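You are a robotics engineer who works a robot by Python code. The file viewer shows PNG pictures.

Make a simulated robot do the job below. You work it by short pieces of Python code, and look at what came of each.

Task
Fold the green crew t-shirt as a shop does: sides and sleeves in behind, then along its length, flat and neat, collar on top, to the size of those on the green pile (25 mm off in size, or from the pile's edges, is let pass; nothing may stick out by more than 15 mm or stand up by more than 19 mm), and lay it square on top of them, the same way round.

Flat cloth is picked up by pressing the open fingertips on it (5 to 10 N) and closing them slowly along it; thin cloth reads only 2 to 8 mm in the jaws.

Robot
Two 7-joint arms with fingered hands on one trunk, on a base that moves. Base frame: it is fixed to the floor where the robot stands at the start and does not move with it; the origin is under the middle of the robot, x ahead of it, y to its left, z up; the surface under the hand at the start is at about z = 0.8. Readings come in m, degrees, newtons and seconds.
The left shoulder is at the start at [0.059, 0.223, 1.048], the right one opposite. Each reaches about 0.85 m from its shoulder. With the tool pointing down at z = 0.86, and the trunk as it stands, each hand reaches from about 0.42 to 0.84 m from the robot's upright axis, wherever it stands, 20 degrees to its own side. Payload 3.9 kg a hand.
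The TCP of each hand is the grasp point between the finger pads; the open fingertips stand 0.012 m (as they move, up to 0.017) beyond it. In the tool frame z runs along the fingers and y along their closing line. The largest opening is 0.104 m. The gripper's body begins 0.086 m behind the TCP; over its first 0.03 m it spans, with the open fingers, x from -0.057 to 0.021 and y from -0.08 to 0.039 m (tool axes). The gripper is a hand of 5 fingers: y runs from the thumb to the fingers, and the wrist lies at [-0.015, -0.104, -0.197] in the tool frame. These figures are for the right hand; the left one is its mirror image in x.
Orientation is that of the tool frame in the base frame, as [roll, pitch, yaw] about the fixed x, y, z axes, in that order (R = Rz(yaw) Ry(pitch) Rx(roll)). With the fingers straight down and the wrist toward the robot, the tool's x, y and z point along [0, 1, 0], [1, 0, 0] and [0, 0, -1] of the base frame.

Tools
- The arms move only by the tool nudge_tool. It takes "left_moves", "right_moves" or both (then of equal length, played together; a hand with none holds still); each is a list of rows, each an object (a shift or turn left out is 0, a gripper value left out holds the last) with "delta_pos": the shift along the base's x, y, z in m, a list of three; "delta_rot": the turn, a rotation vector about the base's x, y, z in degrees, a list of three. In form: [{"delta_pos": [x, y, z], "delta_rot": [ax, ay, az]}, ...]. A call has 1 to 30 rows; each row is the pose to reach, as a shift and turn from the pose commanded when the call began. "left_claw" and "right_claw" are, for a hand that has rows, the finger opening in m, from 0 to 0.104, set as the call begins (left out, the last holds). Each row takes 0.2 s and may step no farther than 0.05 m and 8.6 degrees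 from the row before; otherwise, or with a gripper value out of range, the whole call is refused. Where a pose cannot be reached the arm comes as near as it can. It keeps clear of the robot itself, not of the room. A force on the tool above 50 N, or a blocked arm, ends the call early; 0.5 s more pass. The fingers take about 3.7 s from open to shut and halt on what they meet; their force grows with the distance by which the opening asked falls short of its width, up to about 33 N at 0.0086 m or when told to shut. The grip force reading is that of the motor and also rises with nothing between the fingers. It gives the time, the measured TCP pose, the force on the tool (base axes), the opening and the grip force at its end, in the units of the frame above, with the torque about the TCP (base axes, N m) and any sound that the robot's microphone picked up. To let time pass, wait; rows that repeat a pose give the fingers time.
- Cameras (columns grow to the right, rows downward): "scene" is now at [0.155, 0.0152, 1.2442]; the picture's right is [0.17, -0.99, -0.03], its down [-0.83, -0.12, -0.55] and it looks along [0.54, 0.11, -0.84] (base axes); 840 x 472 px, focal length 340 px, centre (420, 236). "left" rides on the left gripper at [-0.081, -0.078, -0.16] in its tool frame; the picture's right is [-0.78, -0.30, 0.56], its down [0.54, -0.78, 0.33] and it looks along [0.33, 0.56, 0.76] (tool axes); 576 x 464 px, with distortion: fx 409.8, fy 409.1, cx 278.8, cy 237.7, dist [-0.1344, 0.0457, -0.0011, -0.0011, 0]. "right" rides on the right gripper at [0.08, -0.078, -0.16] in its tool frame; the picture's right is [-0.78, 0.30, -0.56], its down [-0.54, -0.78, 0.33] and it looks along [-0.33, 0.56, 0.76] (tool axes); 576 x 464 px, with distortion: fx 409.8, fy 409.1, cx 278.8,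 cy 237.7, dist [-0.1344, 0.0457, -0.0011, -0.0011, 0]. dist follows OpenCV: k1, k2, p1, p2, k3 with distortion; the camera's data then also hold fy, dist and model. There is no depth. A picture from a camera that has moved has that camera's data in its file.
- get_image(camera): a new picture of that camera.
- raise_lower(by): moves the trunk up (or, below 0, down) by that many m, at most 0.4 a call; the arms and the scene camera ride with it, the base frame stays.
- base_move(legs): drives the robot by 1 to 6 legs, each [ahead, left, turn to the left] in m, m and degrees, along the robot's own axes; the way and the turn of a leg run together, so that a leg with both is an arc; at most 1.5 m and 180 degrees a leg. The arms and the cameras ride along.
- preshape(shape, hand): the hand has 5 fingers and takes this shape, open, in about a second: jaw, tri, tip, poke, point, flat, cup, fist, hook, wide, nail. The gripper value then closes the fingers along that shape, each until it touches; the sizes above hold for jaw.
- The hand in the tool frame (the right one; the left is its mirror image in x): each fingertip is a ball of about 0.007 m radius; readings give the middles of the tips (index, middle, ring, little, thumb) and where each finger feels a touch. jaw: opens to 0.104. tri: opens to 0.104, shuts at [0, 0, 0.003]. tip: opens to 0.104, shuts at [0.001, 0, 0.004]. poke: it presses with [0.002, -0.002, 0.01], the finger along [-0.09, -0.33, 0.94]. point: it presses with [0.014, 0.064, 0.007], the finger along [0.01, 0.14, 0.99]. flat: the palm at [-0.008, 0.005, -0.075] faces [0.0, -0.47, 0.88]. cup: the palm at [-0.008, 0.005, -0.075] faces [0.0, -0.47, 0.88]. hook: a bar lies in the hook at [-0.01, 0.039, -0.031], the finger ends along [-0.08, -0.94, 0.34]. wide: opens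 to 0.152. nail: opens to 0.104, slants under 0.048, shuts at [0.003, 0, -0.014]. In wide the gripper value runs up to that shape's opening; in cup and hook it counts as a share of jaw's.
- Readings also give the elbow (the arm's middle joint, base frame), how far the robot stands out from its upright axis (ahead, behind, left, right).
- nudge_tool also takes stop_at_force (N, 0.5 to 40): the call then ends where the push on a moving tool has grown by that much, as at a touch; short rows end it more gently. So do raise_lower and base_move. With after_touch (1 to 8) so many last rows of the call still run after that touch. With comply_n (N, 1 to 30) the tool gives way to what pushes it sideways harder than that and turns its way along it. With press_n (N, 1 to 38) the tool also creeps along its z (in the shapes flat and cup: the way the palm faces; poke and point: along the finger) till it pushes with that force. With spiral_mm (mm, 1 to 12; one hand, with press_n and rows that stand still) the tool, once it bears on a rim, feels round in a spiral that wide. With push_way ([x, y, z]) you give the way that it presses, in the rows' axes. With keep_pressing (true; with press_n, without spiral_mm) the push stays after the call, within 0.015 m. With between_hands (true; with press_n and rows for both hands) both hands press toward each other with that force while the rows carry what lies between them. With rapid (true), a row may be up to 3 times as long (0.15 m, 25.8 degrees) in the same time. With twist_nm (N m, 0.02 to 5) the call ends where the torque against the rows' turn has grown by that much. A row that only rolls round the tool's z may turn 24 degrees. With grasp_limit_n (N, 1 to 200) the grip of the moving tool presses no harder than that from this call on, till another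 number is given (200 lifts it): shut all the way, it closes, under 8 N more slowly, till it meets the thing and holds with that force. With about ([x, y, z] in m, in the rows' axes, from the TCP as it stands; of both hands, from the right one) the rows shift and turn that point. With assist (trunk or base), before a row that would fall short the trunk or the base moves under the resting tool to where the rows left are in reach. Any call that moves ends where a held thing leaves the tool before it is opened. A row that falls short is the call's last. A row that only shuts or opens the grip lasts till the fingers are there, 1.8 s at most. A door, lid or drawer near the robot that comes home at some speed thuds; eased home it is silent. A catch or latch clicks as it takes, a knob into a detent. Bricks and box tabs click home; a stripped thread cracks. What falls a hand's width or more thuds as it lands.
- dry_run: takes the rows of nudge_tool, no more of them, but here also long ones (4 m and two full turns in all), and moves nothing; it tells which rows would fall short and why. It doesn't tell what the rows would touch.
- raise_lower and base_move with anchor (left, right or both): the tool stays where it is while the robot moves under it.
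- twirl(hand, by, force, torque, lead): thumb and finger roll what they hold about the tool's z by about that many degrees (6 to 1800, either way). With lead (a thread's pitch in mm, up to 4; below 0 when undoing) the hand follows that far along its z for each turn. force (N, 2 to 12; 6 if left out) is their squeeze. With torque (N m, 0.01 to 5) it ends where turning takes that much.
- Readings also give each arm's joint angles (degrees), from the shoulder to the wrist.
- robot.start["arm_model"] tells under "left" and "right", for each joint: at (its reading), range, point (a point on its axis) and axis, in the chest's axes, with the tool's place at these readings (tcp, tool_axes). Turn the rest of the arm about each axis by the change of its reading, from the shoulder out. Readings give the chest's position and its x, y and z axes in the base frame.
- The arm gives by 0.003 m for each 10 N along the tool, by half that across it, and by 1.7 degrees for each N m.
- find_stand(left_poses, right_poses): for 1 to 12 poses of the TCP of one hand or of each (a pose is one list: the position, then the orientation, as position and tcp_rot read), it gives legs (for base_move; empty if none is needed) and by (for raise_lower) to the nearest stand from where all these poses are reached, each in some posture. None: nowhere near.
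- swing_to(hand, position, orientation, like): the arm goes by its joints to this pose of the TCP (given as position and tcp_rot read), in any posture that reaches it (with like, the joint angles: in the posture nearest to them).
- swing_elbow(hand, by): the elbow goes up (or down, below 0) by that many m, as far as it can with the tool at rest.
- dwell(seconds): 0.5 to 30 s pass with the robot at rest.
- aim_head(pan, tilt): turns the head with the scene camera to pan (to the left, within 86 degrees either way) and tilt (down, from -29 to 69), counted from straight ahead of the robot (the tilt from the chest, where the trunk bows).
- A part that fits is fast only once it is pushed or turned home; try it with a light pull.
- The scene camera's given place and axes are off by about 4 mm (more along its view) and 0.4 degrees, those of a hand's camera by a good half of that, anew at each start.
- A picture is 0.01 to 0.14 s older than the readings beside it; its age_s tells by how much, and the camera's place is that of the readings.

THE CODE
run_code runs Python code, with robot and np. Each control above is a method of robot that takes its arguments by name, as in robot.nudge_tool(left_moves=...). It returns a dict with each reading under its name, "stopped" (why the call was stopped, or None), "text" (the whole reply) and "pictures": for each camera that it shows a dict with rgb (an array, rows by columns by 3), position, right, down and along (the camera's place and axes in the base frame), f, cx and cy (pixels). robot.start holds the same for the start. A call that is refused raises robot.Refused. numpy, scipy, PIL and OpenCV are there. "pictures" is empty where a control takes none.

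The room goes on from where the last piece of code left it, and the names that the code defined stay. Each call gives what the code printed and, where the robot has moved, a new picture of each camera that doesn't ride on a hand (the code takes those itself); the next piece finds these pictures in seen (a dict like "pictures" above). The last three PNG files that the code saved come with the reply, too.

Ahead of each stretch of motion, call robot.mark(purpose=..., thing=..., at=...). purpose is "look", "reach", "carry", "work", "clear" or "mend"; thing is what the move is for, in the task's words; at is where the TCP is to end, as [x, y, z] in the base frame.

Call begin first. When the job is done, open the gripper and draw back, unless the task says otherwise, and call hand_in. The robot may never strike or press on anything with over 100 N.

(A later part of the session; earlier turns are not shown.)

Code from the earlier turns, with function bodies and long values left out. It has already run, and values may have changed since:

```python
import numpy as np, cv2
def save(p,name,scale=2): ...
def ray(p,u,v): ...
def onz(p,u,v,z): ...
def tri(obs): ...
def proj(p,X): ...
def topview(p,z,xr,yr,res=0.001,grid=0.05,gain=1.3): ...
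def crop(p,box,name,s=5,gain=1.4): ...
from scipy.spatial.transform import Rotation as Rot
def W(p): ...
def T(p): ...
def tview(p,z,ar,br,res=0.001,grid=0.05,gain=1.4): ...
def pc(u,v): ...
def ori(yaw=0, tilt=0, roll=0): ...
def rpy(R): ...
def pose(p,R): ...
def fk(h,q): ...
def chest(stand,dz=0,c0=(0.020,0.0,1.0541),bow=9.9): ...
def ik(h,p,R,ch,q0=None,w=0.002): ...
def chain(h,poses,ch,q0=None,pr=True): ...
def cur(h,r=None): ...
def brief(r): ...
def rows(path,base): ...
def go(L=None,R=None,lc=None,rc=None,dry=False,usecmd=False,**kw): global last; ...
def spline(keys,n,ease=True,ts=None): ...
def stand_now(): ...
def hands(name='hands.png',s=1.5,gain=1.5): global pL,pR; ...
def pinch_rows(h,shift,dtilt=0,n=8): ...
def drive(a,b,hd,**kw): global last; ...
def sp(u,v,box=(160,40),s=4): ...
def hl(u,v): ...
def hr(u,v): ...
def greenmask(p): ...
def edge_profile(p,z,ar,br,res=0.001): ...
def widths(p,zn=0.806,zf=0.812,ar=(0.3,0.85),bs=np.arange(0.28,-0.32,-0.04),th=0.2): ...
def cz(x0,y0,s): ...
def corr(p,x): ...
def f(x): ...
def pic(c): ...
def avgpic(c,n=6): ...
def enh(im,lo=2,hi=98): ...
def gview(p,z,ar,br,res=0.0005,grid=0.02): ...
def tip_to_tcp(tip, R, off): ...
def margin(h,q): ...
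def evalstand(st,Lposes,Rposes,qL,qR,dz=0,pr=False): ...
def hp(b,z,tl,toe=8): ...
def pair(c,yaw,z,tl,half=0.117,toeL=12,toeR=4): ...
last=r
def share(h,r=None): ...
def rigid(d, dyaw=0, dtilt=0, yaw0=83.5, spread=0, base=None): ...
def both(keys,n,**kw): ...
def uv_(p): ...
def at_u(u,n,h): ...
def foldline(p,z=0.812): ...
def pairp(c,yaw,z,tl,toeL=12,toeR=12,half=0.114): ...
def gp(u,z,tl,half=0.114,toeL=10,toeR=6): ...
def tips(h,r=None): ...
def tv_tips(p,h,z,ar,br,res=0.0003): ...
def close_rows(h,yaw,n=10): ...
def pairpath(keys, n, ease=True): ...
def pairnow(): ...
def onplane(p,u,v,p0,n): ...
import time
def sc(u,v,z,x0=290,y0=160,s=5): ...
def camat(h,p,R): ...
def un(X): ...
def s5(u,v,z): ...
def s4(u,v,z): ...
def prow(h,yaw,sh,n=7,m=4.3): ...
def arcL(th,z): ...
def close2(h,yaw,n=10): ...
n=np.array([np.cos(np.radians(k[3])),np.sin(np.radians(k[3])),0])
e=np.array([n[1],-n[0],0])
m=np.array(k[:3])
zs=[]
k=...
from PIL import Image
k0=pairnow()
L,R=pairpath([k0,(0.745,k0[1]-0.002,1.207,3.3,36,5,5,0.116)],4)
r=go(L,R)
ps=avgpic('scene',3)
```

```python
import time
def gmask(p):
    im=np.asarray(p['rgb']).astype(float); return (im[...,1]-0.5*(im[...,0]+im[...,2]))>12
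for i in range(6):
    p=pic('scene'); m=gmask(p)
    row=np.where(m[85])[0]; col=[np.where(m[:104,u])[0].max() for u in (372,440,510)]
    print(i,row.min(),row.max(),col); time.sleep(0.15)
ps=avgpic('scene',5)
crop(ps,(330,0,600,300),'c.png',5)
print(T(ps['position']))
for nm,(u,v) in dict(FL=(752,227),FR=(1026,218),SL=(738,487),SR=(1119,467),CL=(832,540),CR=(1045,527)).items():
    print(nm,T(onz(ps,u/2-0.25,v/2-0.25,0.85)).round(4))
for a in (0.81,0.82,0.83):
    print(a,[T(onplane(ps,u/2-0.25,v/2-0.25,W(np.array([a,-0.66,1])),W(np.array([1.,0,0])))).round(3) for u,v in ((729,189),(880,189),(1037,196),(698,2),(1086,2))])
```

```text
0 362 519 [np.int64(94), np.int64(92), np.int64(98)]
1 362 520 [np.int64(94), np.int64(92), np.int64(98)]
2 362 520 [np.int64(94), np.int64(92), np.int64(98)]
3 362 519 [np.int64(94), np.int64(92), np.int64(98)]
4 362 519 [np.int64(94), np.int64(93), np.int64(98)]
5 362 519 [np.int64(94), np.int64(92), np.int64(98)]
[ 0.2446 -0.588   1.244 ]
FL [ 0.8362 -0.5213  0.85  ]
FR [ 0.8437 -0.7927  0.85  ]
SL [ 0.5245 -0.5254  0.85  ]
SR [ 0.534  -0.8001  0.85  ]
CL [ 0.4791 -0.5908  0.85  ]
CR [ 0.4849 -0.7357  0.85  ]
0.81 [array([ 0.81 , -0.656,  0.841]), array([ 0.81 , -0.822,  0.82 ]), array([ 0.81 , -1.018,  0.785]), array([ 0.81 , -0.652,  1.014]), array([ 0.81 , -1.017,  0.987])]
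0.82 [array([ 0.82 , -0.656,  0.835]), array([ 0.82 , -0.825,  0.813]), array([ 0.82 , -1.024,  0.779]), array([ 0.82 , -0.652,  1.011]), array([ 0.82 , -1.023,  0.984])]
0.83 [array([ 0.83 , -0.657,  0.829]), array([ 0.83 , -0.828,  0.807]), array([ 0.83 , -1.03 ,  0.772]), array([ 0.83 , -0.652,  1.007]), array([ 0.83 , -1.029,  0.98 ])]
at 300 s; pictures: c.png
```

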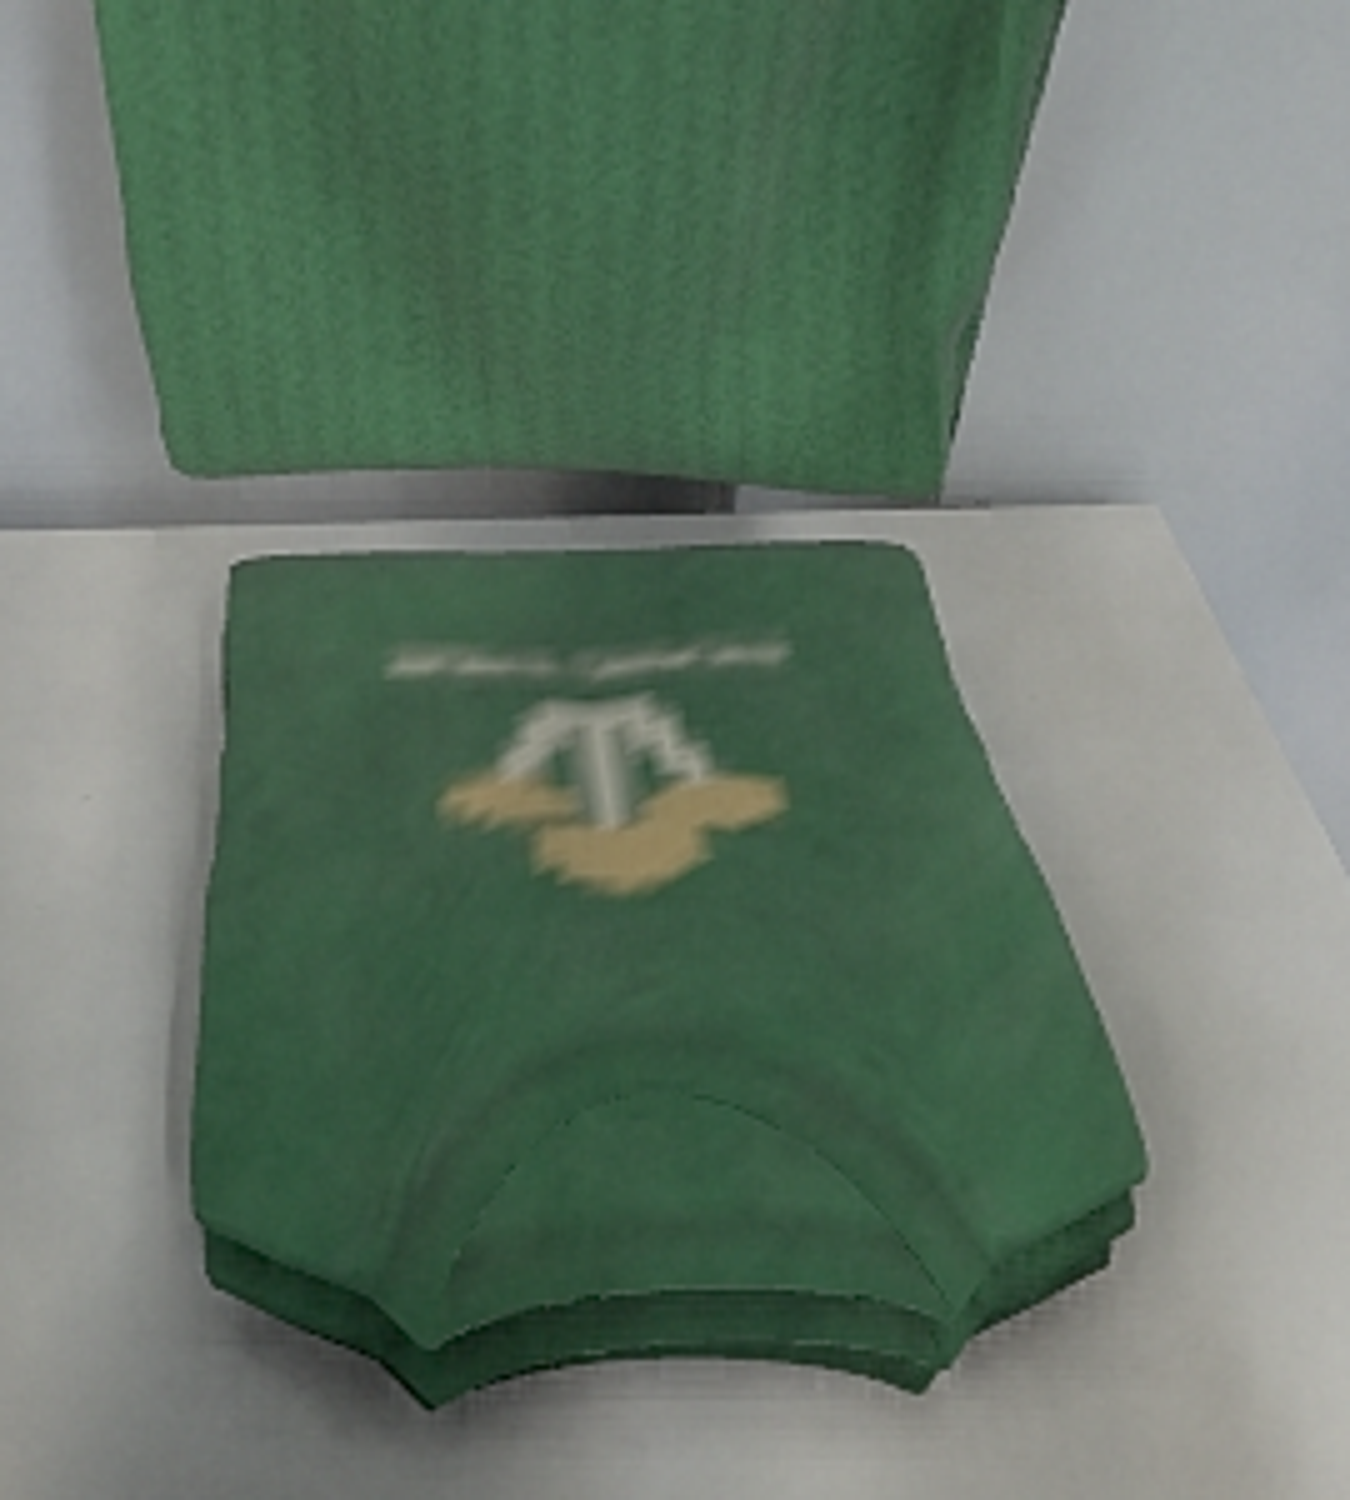

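```python
for a in (0.80,0.81,0.82,0.83):
    print(a,[onplane(ps,330+u/5-0.4,v/5-0.4,np.array([a,-0.66,1]),np.array([1.,0,0])).round(3) for u,v in ((168,472),(550,467),(940,497),(96,2),(1068,2))])
```

```text
0.8 [array([ 0.8  , -0.507,  0.912]), array([ 0.8  , -0.641,  0.912]), array([ 0.8  , -0.782,  0.898]), array([ 0.8  , -0.506,  1.055]), array([ 0.8  , -0.783,  1.053])]
0.81 [array([ 0.81 , -0.506,  0.907]), array([ 0.81 , -0.642,  0.906]), array([ 0.81 , -0.786,  0.892]), array([ 0.81 , -0.504,  1.052]), array([ 0.81 , -0.786,  1.049])]
0.82 [array([ 0.82 , -0.504,  0.901]), array([ 0.82 , -0.643,  0.9  ]), array([ 0.82 , -0.789,  0.886]), array([ 0.82 , -0.503,  1.048]), array([ 0.82 , -0.79 ,  1.046])]
0.83 [array([ 0.83 , -0.503,  0.895]), array([ 0.83 , -0.644,  0.894]), array([ 0.83 , -0.793,  0.88 ]), array([ 0.83 , -0.501,  1.045]), array([ 0.83 , -0.793,  1.042])]
at 300 s; pictures: none, as the robot has not moved
```

```python
k0=pairnow()
def keys(te):
    return [k0,(0.833,-0.667,1.185,1.0,37,5,5,0.116),(0.826,-0.6685,1.160,1.0,38,5,5,0.116),(0.77,-0.669,1.108,1.0,40,5,5,0.116),(0.70,-0.670,1.04,1.0,0.5*(40+te),6,6,0.116),(0.63,-0.671,0.97,1.0,te-2,6,6,0.115),(0.58,-0.672,0.92,1.0,te,7,7,0.114),(0.55,-0.672,0.885,1.0,te,7,7,0.113)]
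for te in (42,50,58):
    L,R=pairpath(keys(te),24)
    L+= [ (L[-1][0]+np.array([-0.03*i,0,0.0]),L[-1][1]) for i in (1,2,3)]; R+=[ (R[-1][0]+np.array([-0.03*i,0,0.0]),R[-1][1]) for i in (1,2,3)]
    print(te); go(L,R,dry=True)
print(last['text'])
```

```text
42
left hand would fall short: row 26, 27 (row 26: joint 4, 6 at its end (1 is at the shoulder); short by 0.009 m and 0.0 degrees; the last pose is in reach with the trunk moved by 0.05 m; with assist the robot looks for a place from which the rows are in reach)
right hand would fall short: row 23, 24, 25, 26, 27 (row 23: joint 4 at its end (1 is at the shoulder); short by 0.008 m and 0.0 degrees; the last pose is in reach with the trunk moved by 0.1 m; with assist the robot looks for a place from which the rows are in reach)
left fingertips at the last pose, as now bent (base frame): [[0.563, -0.469, 0.885], [0.56, -0.451, 0.885], [0.552, -0.435, 0.887], [0.543, -0.422, 0.899], [0.548, -0.463, 0.875]]
right fingertips at the last pose, as now bent (base frame): [[0.605, -0.675, 0.884], [0.608, -0.694, 0.884], [0.61, -0.71, 0.888], [0.606, -0.726, 0.899], [0.592, -0.685, 0.875]]
50
left hand would fall short: row 27 (row 27: joint 4, 6 at its end (1 is at the shoulder); short by 0.021 m and 0.0 degrees; the last pose is in reach with the trunk moved by 0.05 m; with assist the robot looks for a place from which the rows are in reach)
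right hand would fall short: row 24, 25, 26, 27 (row 24: joint 4 at its end (1 is at the shoulder); short by 0.01 m and 0.0 degrees; the last pose is in reach with the trunk moved by 0.1 m; with assist the robot looks for a place from which the rows are in reach)
left fingertips at the last pose, as now bent (base frame): [[0.563, -0.469, 0.886], [0.56, -0.451, 0.887], [0.551, -0.435, 0.887], [0.541, -0.422, 0.898], [0.549, -0.463, 0.875]]
right fingertips at the last pose, as now bent (base frame): [[0.605, -0.675, 0.885], [0.608, -0.694, 0.885], [0.609, -0.71, 0.888], [0.604, -0.726, 0.899], [0.593, -0.685, 0.874]]
58
right hand would fall short: row 25, 26, 27 (row 25: joint 4 at its end (1 is at the shoulder); short by 0.017 m and 0.0 degrees; the last pose is in reach with the trunk moved by 0.05 m; with assist the robot looks for a place from which the rows are in reach)
left fingertips at the last pose, as now bent (base frame): [[0.563, -0.469, 0.887], [0.56, -0.451, 0.888], [0.551, -0.435, 0.887], [0.539, -0.423, 0.897], [0.551, -0.462, 0.874]]
right fingertips at the last pose, as now bent (base frame): [[0.605, -0.675, 0.886], [0.608, -0.694, 0.886], [0.609, -0.71, 0.889], [0.602, -0.726, 0.898], [0.595, -0.684, 0.873]]
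time_s: 299.3
left_position: [0.9025, -0.3798, 1.2069]
left_tcp_rot: [144.2, -3.2, 97.8]
left_ft_force: [0.1, 0.0, -0.1]
left_moment: [-0.03, 0.14, -0.01]
left_grip_width: 0.0
left_grip_force: 33.1
left_shape: jaw
left_fingertips: [[-0.007, 0.0063, 0.0051], [0.011, 0.0053, 0.0056], [0.0281, 0.0003, 0.0008], [0.0436, 0.0009, -0.0121], [-0.0001, -0.0102, 0.0029]]
left_joint angles: [130.2, 16.9, -92.4, 65.9, 55.4, -62.2, 55.7]
left_elbow: [0.479, -0.212, 1.21]
right_position: [0.9496, -0.6083, 1.2063]
right_tcp_rot: [144.0, 2.8, 105.6]
right_ft_force: [0.6, 0.1, -0.1]
right_moment: [-0.03, 0.11, 0.04]
right_grip_width: 0.0
right_grip_force: 32.7
right_shape: jaw
right_fingertips: [[0.0071, 0.0042, 0.0046], [-0.0115, 0.0025, 0.0048], [-0.0281, 0.0011, 0.0009], [-0.0431, 0.0017, -0.0117], [0.0019, -0.0138, 0.0019]]
right_joint angles: [115.0, 26.5, -65.0, 66.9, 50.0, -62.4, 31.4]
right_elbow: [0.586, -0.856, 1.137]
trunk travel left (down, up): [-0.174, 0.218]
robot x, y, heading: [0.1947, -0.5543, 8.3]
stands out: [0.76, 0.42, 0.37, 0.43]
chest position: [0.2145, -0.5541, 1.0551]
chest axes: [[0.9748, 0.1417, -0.1721], [-0.1436, 0.9896, 0.001], [0.1705, 0.0237, 0.9851]]
head pan, tilt: [0.1, 43.9]
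at 300 s; pictures: scene
```

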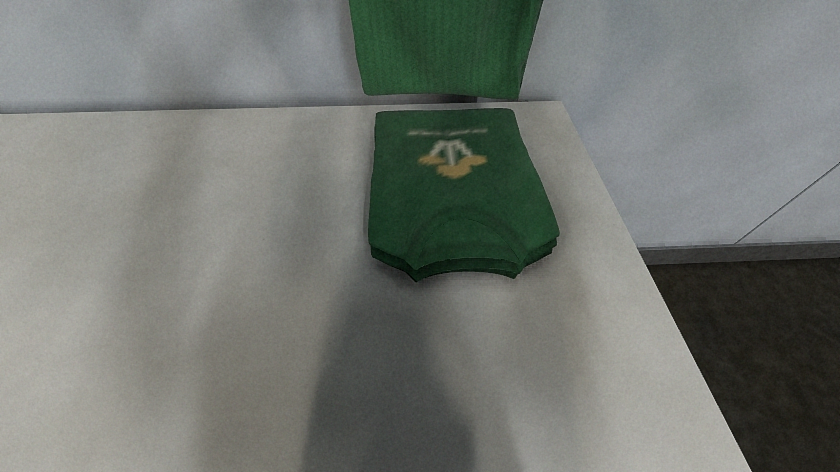

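```python
def tobase(P):
    p,Rm=P; return list(map(float,W(np.array(p))))+list(map(float,Rot.from_matrix(Rm).as_euler('xyz',degrees=True)))
print(tobase(cur('left')))
def fs(ks):
    P=[pairp(k[:2],k[3],k[2],k[4],k[5],k[6],k[7]) for k in ks]
    r=robot.find_stand(left_poses=[tobase(p[0]) for p in P],right_poses=[tobase(p[1]) for p in P]); print(r['text'])
fs([(0.833,-0.667,1.185,1.0,37,5,5,0.116),(0.53,-0.672,0.885,1.0,56,7,7,0.113),(0.47,-0.672,0.90,1.0,56,7,7,0.113)])
fs([(0.66,-0.67,1.0,1.0,50,6,6,0.116),(0.53,-0.672,0.885,1.0,56,7,7,0.113),(0.46,-0.672,0.90,1.0,56,7,7,0.113)])
fs([(0.833,-0.667,1.185,1.0,37,5,5,0.116),(0.52,-0.672,0.885,1.0,58,7,7,0.113)])
```

```text
[0.9025000000000001, -0.3798000000000001, 1.2069, 144.2, -3.2000000000000046, 97.79999999999998]
legs: [[0.075, 0.0, 0.0]]
by: 0.2
legs: []
by: 0.1
legs: [[0.075, 0.0, 0.0]]
by: 0.1
at 300 s; pictures: scene
```

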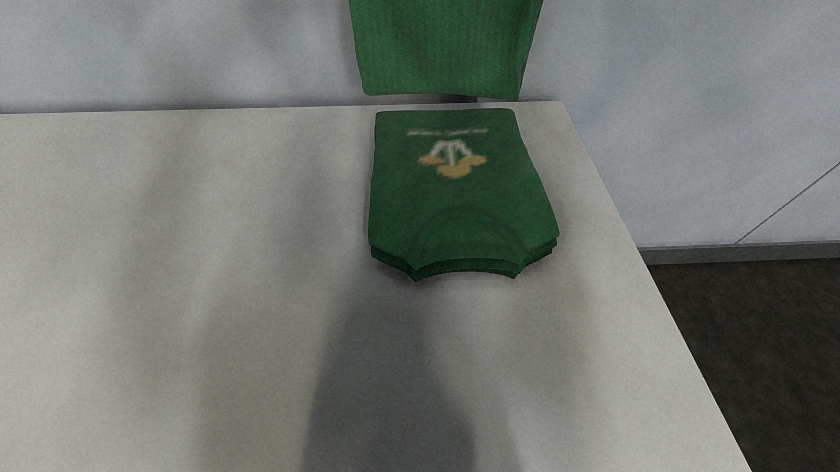

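```python
robot.mark(purpose='carry',thing='green crew t-shirt',at=list(W(np.array([0.64,-0.671,0.982]))))
k0=pairnow()
K=[k0,(0.833,-0.667,1.186,1.0,37,5,5,0.116),(0.827,-0.6685,1.160,1.0,38,5,5,0.116),(0.775,-0.669,1.110,1.0,41,5,5,0.116),(0.705,-0.670,1.043,1.0,47,6,6,0.116),(0.64,-0.671,0.982,1.0,53,6,6,0.115)]
L,R=pairpath(K,20)
for l,r_ in zip(L,R): print((0.5*(l[0]+r_[0])).round(3))
d=go(L,R,dry=True)
if 'short' not in d['text']:
    go(L,R)
ps=avgpic('scene',4)
crop(ps,(290,40,650,320),'c.png',4)
hands()
```

```text
[ 0.824 -0.662  1.2  ]
[ 0.831 -0.665  1.192]
[ 0.833 -0.668  1.18 ]
[ 0.83  -0.668  1.165]
[ 0.821 -0.669  1.15 ]
[ 0.809 -0.669  1.137]
[ 0.795 -0.669  1.125]
[ 0.78  -0.669  1.114]
[ 0.765 -0.669  1.102]
[ 0.75  -0.669  1.089]
[ 0.736 -0.67   1.075]
[ 0.723 -0.67   1.062]
[ 0.71  -0.67   1.048]
[ 0.698 -0.67   1.036]
[ 0.686 -0.67   1.024]
[ 0.674 -0.67   1.013]
[ 0.664 -0.671  1.004]
[ 0.655 -0.671  0.995]
[ 0.646 -0.671  0.988]
[ 0.64  -0.671  0.982]
every row is in reach
left fingertips at the last pose, as now bent (base frame): [[0.739, -0.432, 0.983], [0.736, -0.414, 0.984], [0.727, -0.398, 0.984], [0.716, -0.386, 0.994], [0.726, -0.426, 0.971]]
right fingertips at the last pose, as now bent (base frame): [[0.782, -0.642, 0.983], [0.785, -0.661, 0.982], [0.786, -0.677, 0.985], [0.78, -0.694, 0.995], [0.771, -0.652, 0.971]]
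t 304.8 stopped None
  left [ 0.6373 -0.5558  0.9822] yaw,tilt,roll [-8.9 52.5  7.7] F [ 0.2 -0.   0.5] w 0.0 gf 33.4 q [ 112   27 -109  128    4  -98  103]
  right [ 0.6406 -0.7851  0.9825] yaw,tilt,roll [11.1 52.4 -7.9] F [0.4 0.1 0.3] w 0.0 gf 33.4 q [ 74  59 -68 133  -4 -64  75]
  | left joints allow a turn about the tool's z of: [90.0, -20.0]
  | right joints allow a turn about the tool's z of: [110.0, -60.0]
at 307 s; pictures: scene, c.png, hands.png
```

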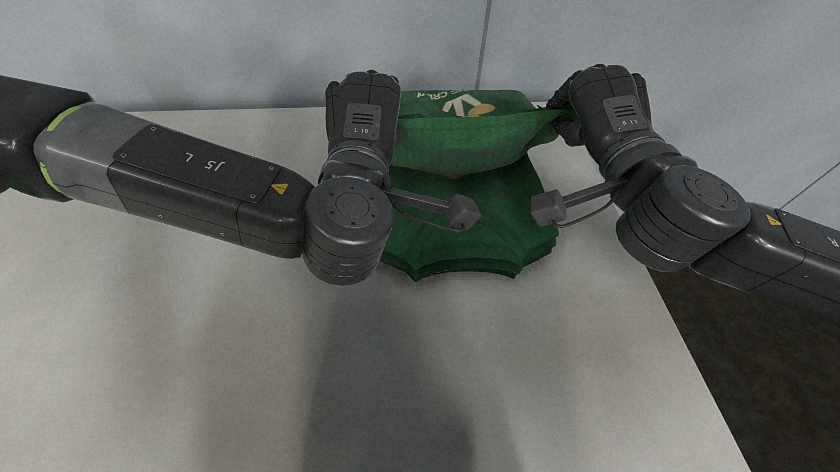

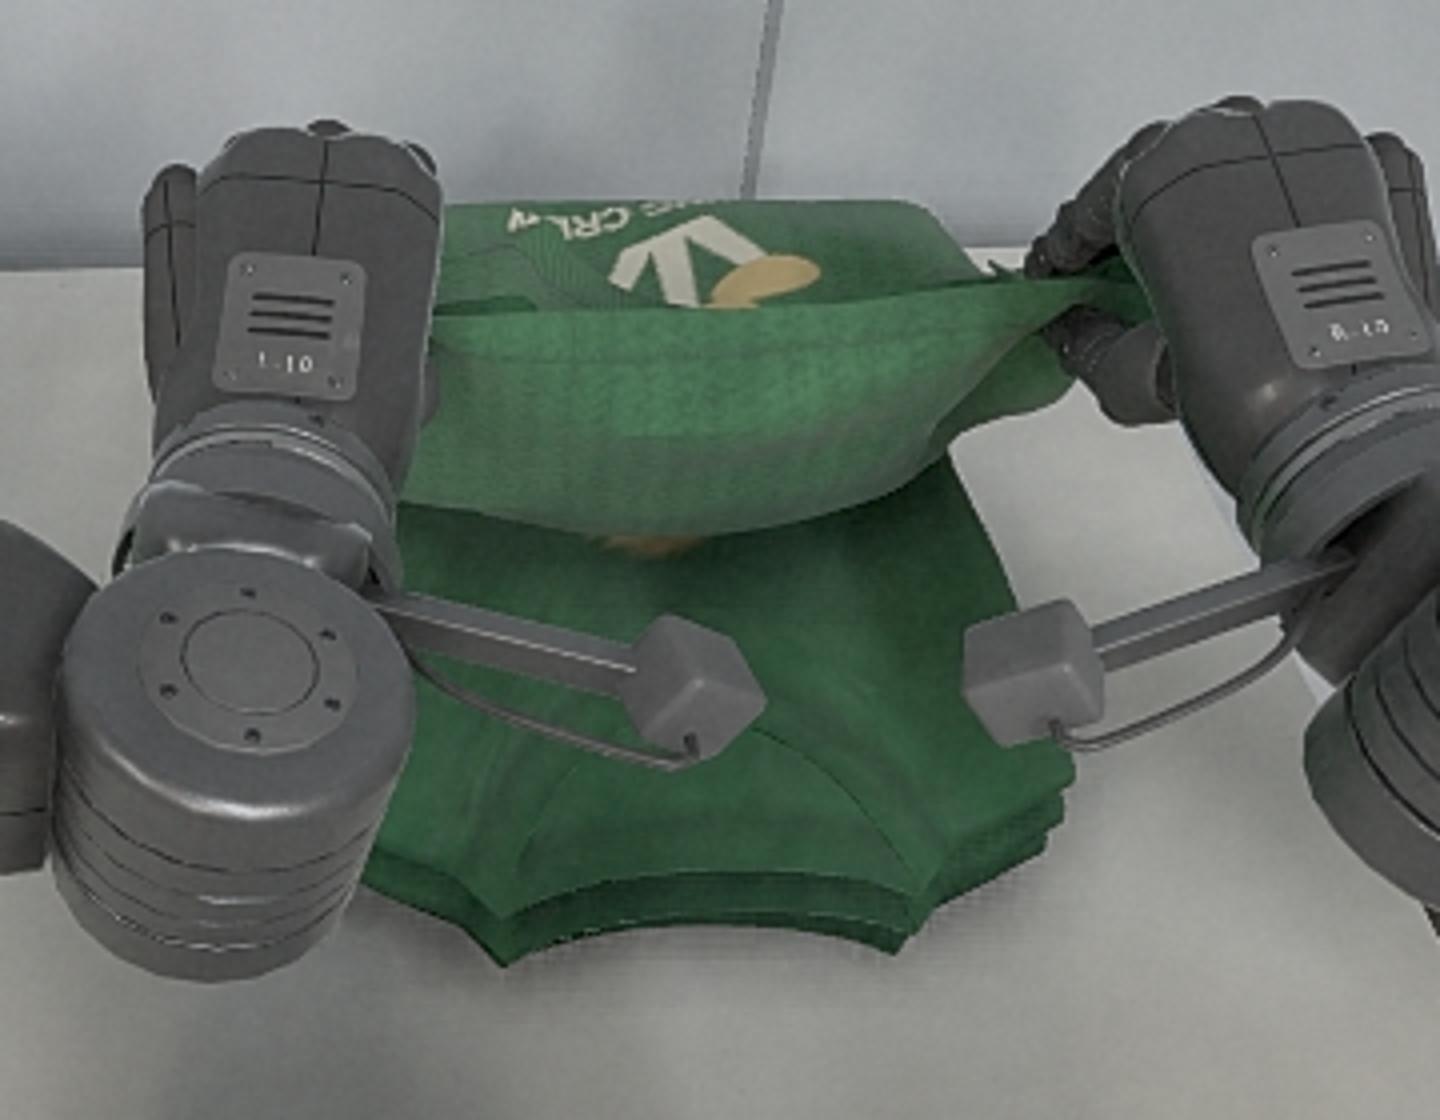

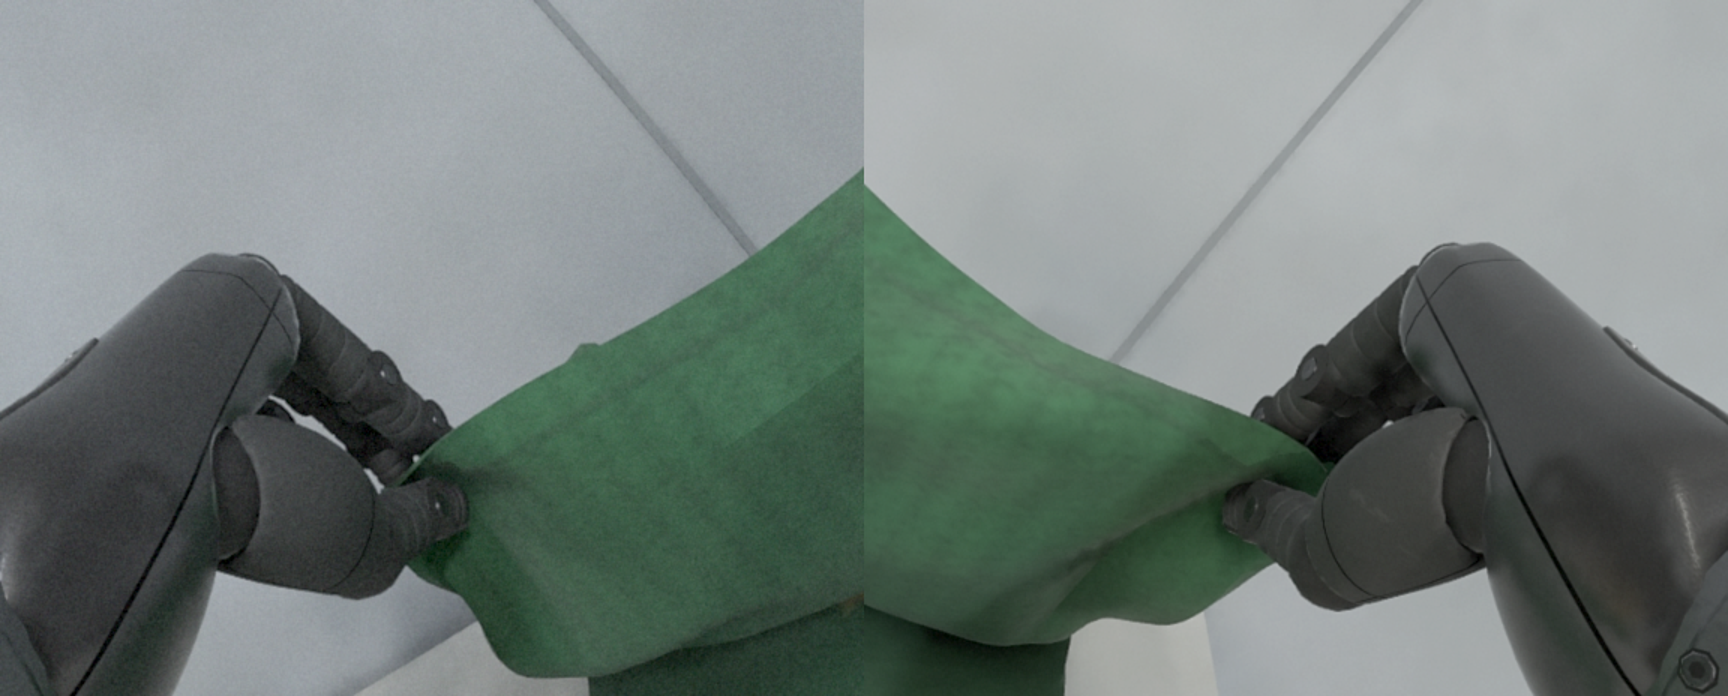

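```python
ps_low=ps
robot.mark(purpose='carry',thing='green crew t-shirt',at=list(W(np.array([0.64,-0.671,0.982]))))
last=robot.raise_lower(by=0.1,anchor='both'); brief(last)
print(pairnow())
ps=avgpic('scene',5); print(T(ps['position']),T(ps['along']),T(ps_low['position']))
crop(ps,(290,60,650,340),'c.png',4)
```

```text
t 309.7 stopped None
  left [ 0.6373 -0.5553  0.9807] yaw,tilt,roll [-9.  52.4  7.9] F [-0.   0.3  0.2] w 0.0 gf 33.1 q [  96   22 -121  116   -8  -94  113]
  right [ 0.6417 -0.7849  0.9811] yaw,tilt,roll [11.1 52.4 -7.9] F [ 0.6 -0.   0.1] w 0.0 gf 32.9 q [ 58  55 -76 120 -26 -56  88]
(np.float64(0.639512915463795), np.float64(-0.670102121661316), np.float64(0.9809), np.float64(1.0822353220160081), np.float64(52.86160523021854), np.float64(6.107386886003692), np.float64(6.068463226805095), np.float64(0.11486131855415908))
[ 0.1857 -0.586   1.3616] [ 0.6846 -0.0248 -0.7285] [ 0.2425 -0.5884  1.2448]
at 311 s; pictures: scene, c.png
```

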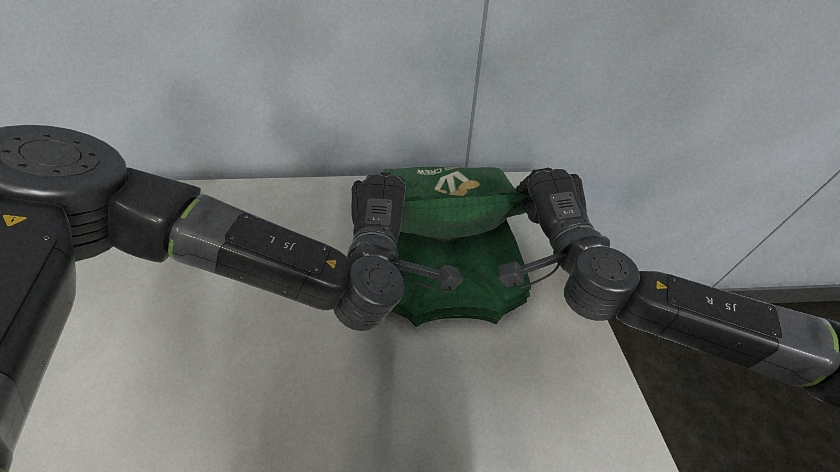

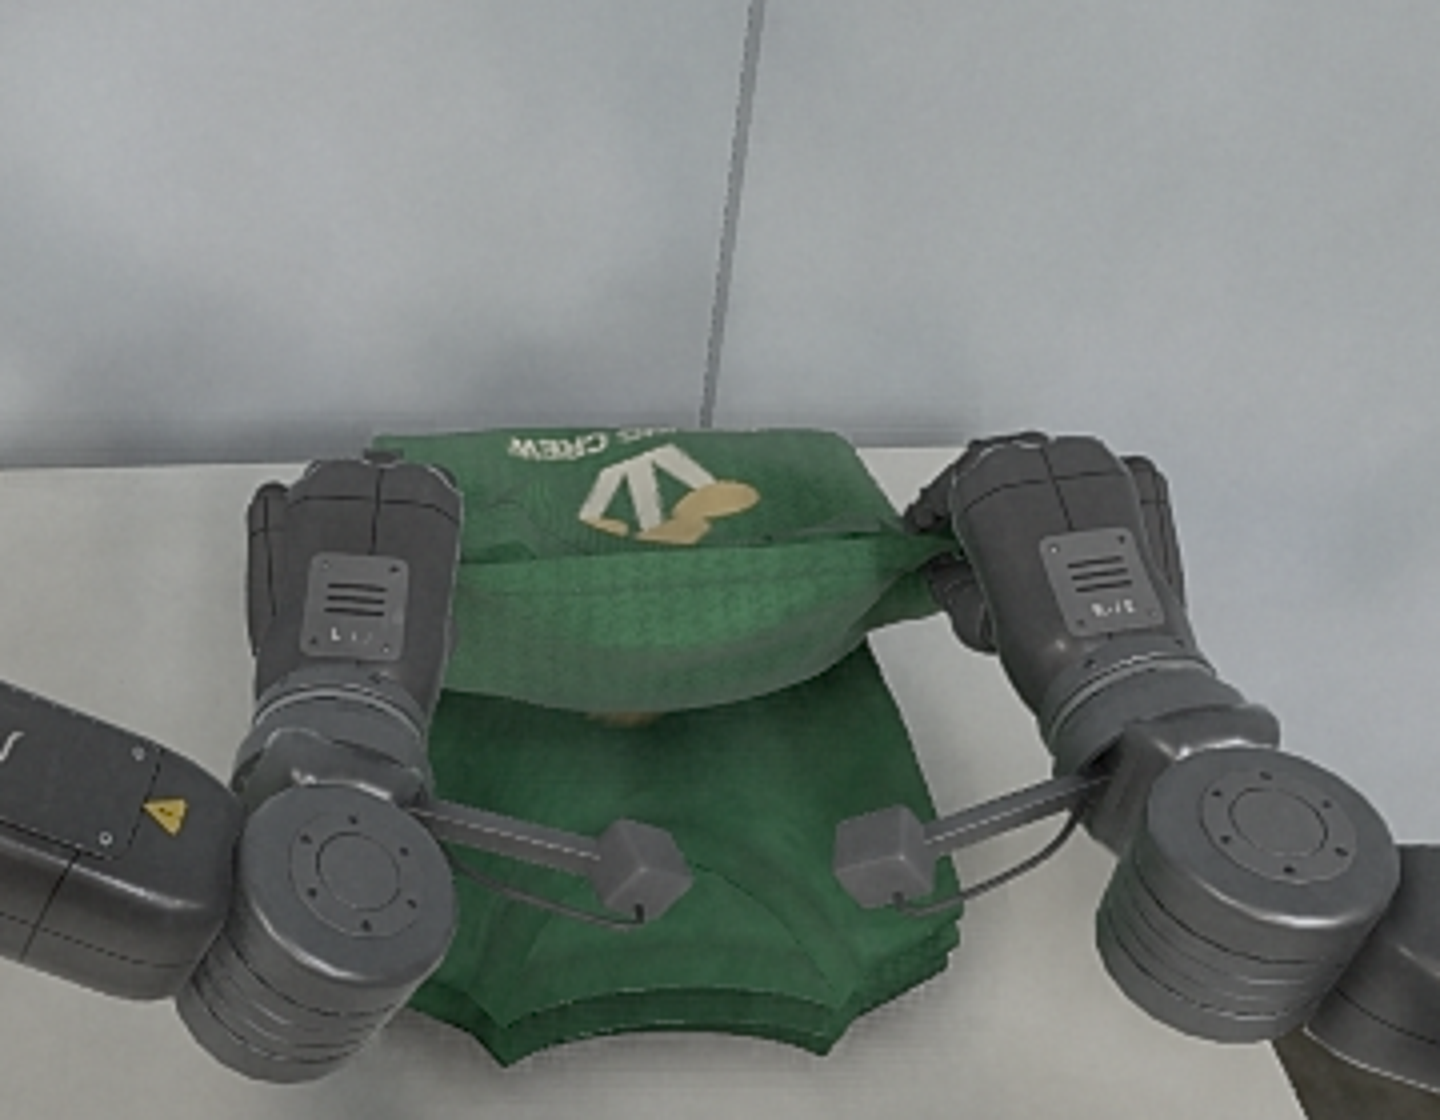

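```python
def tri2(p1,uv1,p2,uv2):
    o1,d1=ray(p1,*uv1);o2,d2=ray(p2,*uv2)
    d1=d1/np.linalg.norm(d1);d2=d2/np.linalg.norm(d2)
    t=np.linalg.lstsq(np.c_[d1,-d2],o2-o1,rcond=None)[0]
    a,b=o1+t[0]*d1,o2+t[1]*d2
    return T(0.5*(a+b)).round(4),round(float(np.linalg.norm(a-b)),4)
lo=lambda u,v:(290+u/4-0.375,40+v/4-0.375); hi=lambda u,v:(290+u/4-0.375,60+v/4-0.375)
for nm,a,b in (('Vtip',(708,214),(670,444)),('blobR',(821,271),(759,497)),('W',(507,222),(508,447)),('Vleft',(607,278),(579,515)),('sil',(640,200),(620,428)),('silR',(915,202),(835,433)),('pile CL',(503,918),(507,1026)),('pile CR',(925,893),(845,1010)),('pile low CL',(505,968),(507,1067)),('pile low CR',(900,953),(827,1055))):
    print(nm,tri2(ps_low,lo(*a),ps,hi(*b)))
for z in (0.87,0.89,0.91): print(z,T(onz(ps,*hi(374,437),z)).round(3),T(onz(ps,*hi(840,434),z)).round(3))
```

```text
Vtip (array([ 0.8206, -0.6928,  0.9001]), 0.0004)
blobR (array([ 0.7565, -0.7323,  0.9116]), 0.0003)
W (array([ 0.8383, -0.6012,  0.887 ]), 0.0004)
Vleft (array([ 0.6975, -0.6336,  0.9487]), 0.004)
sil (array([ 0.8565, -0.6669,  0.8863]), 0.002)
silR (array([ 0.8265, -0.7886,  0.9012]), 0.0016)
pile CL (array([ 0.5082, -0.5913,  0.8026]), 0.0009)
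pile CR (array([ 0.4894, -0.7377,  0.8422]), 0.001)
pile low CL (array([ 0.5191, -0.5916,  0.7443]), 0.0004)
pile low CR (array([ 0.4819, -0.7333,  0.8153]), 0.0007)
0.87 [ 0.874 -0.52   0.87 ] [ 0.869 -0.805  0.87 ]
0.89 [ 0.846 -0.523  0.89 ] [ 0.842 -0.796  0.89 ]
0.91 [ 0.818 -0.526  0.91 ] [ 0.814 -0.787  0.91 ]
at 311 s; pictures: none, as the robot has not moved
```

```python
ps=avgpic('scene',8)
crop(ps,(370,150,550,260),'c.png',9)
crop(ps_low,(385,75,585,190),'c2.png',8)
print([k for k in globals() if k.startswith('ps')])
```

```text
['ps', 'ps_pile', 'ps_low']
at 316 s; pictures: c.png, c2.png
```

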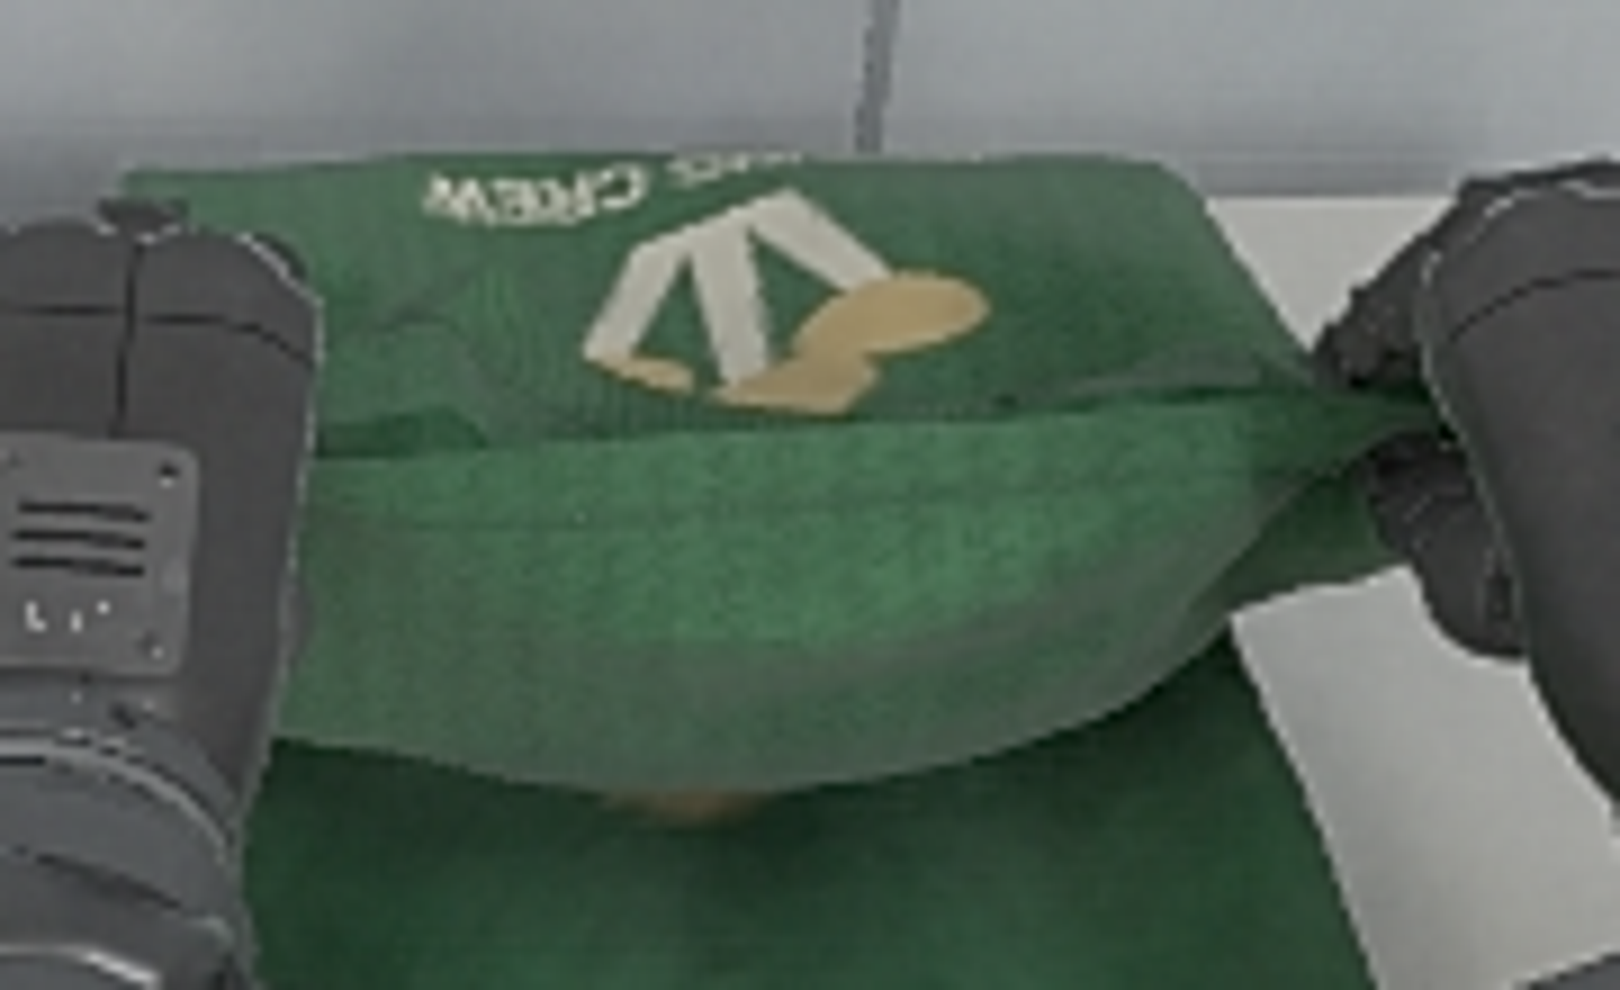

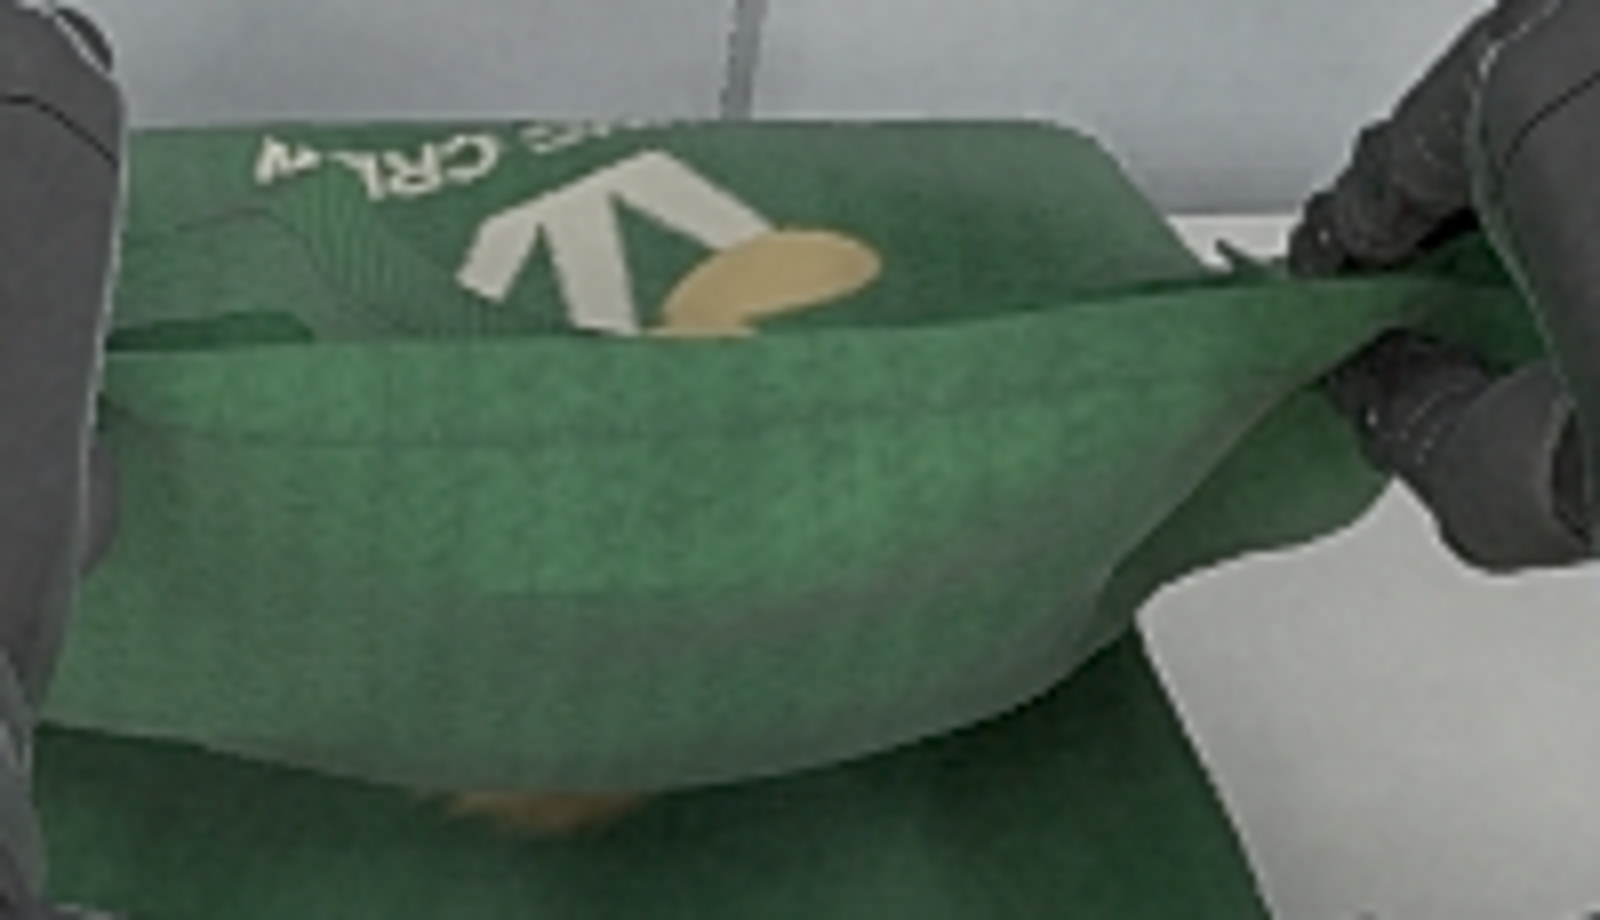

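```python
robot.mark(purpose='carry',thing='green crew t-shirt',at=list(W(np.array([0.555,-0.671,0.905]))))
k0=pairnow()
K=[k0,(0.59,-0.671,0.942,1.0,55,6,6,0.116),(0.555,-0.671,0.905,1.0,56,6,6,0.116)]
L,R=pairpath(K,9)
d=go(L,R,dry=True)
if 'short' not in d['text']:
    go(L,R)
ps=avgpic('scene',5)
crop(ps,(330,140,600,350),'c.png',6)
hands()
```

```text
every row is in reach
left fingertips at the last pose, as now bent (base frame): [[0.656, -0.448, 0.908], [0.653, -0.43, 0.909], [0.644, -0.414, 0.908], [0.633, -0.401, 0.918], [0.644, -0.441, 0.896]]
right fingertips at the last pose, as now bent (base frame): [[0.699, -0.66, 0.907], [0.702, -0.679, 0.906], [0.703, -0.695, 0.909], [0.697, -0.712, 0.918], [0.689, -0.669, 0.894]]
t 318.6 stopped None
  left [ 0.5528 -0.555   0.9066] yaw,tilt,roll [-9.6 55.6  8.7] F [0.2 0.2 0.7] w 0.0 gf 33.4 q [  71   24 -116  119  -34 -106  103]
  right [ 0.5564 -0.7875  0.9065] yaw,tilt,roll [11.7 55.6 -8.9] F [1.2 0.1 0.4] w 0.0 gf 33.0 q [ 41  58 -80 125 -52 -64 100]
  | left joints allow a turn about the tool's z of: [210.0, -90.0]
  | right joints allow a turn about the tool's z of: [140.0, -100.0]
at 319 s; pictures: scene, c.png, hands.png
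```

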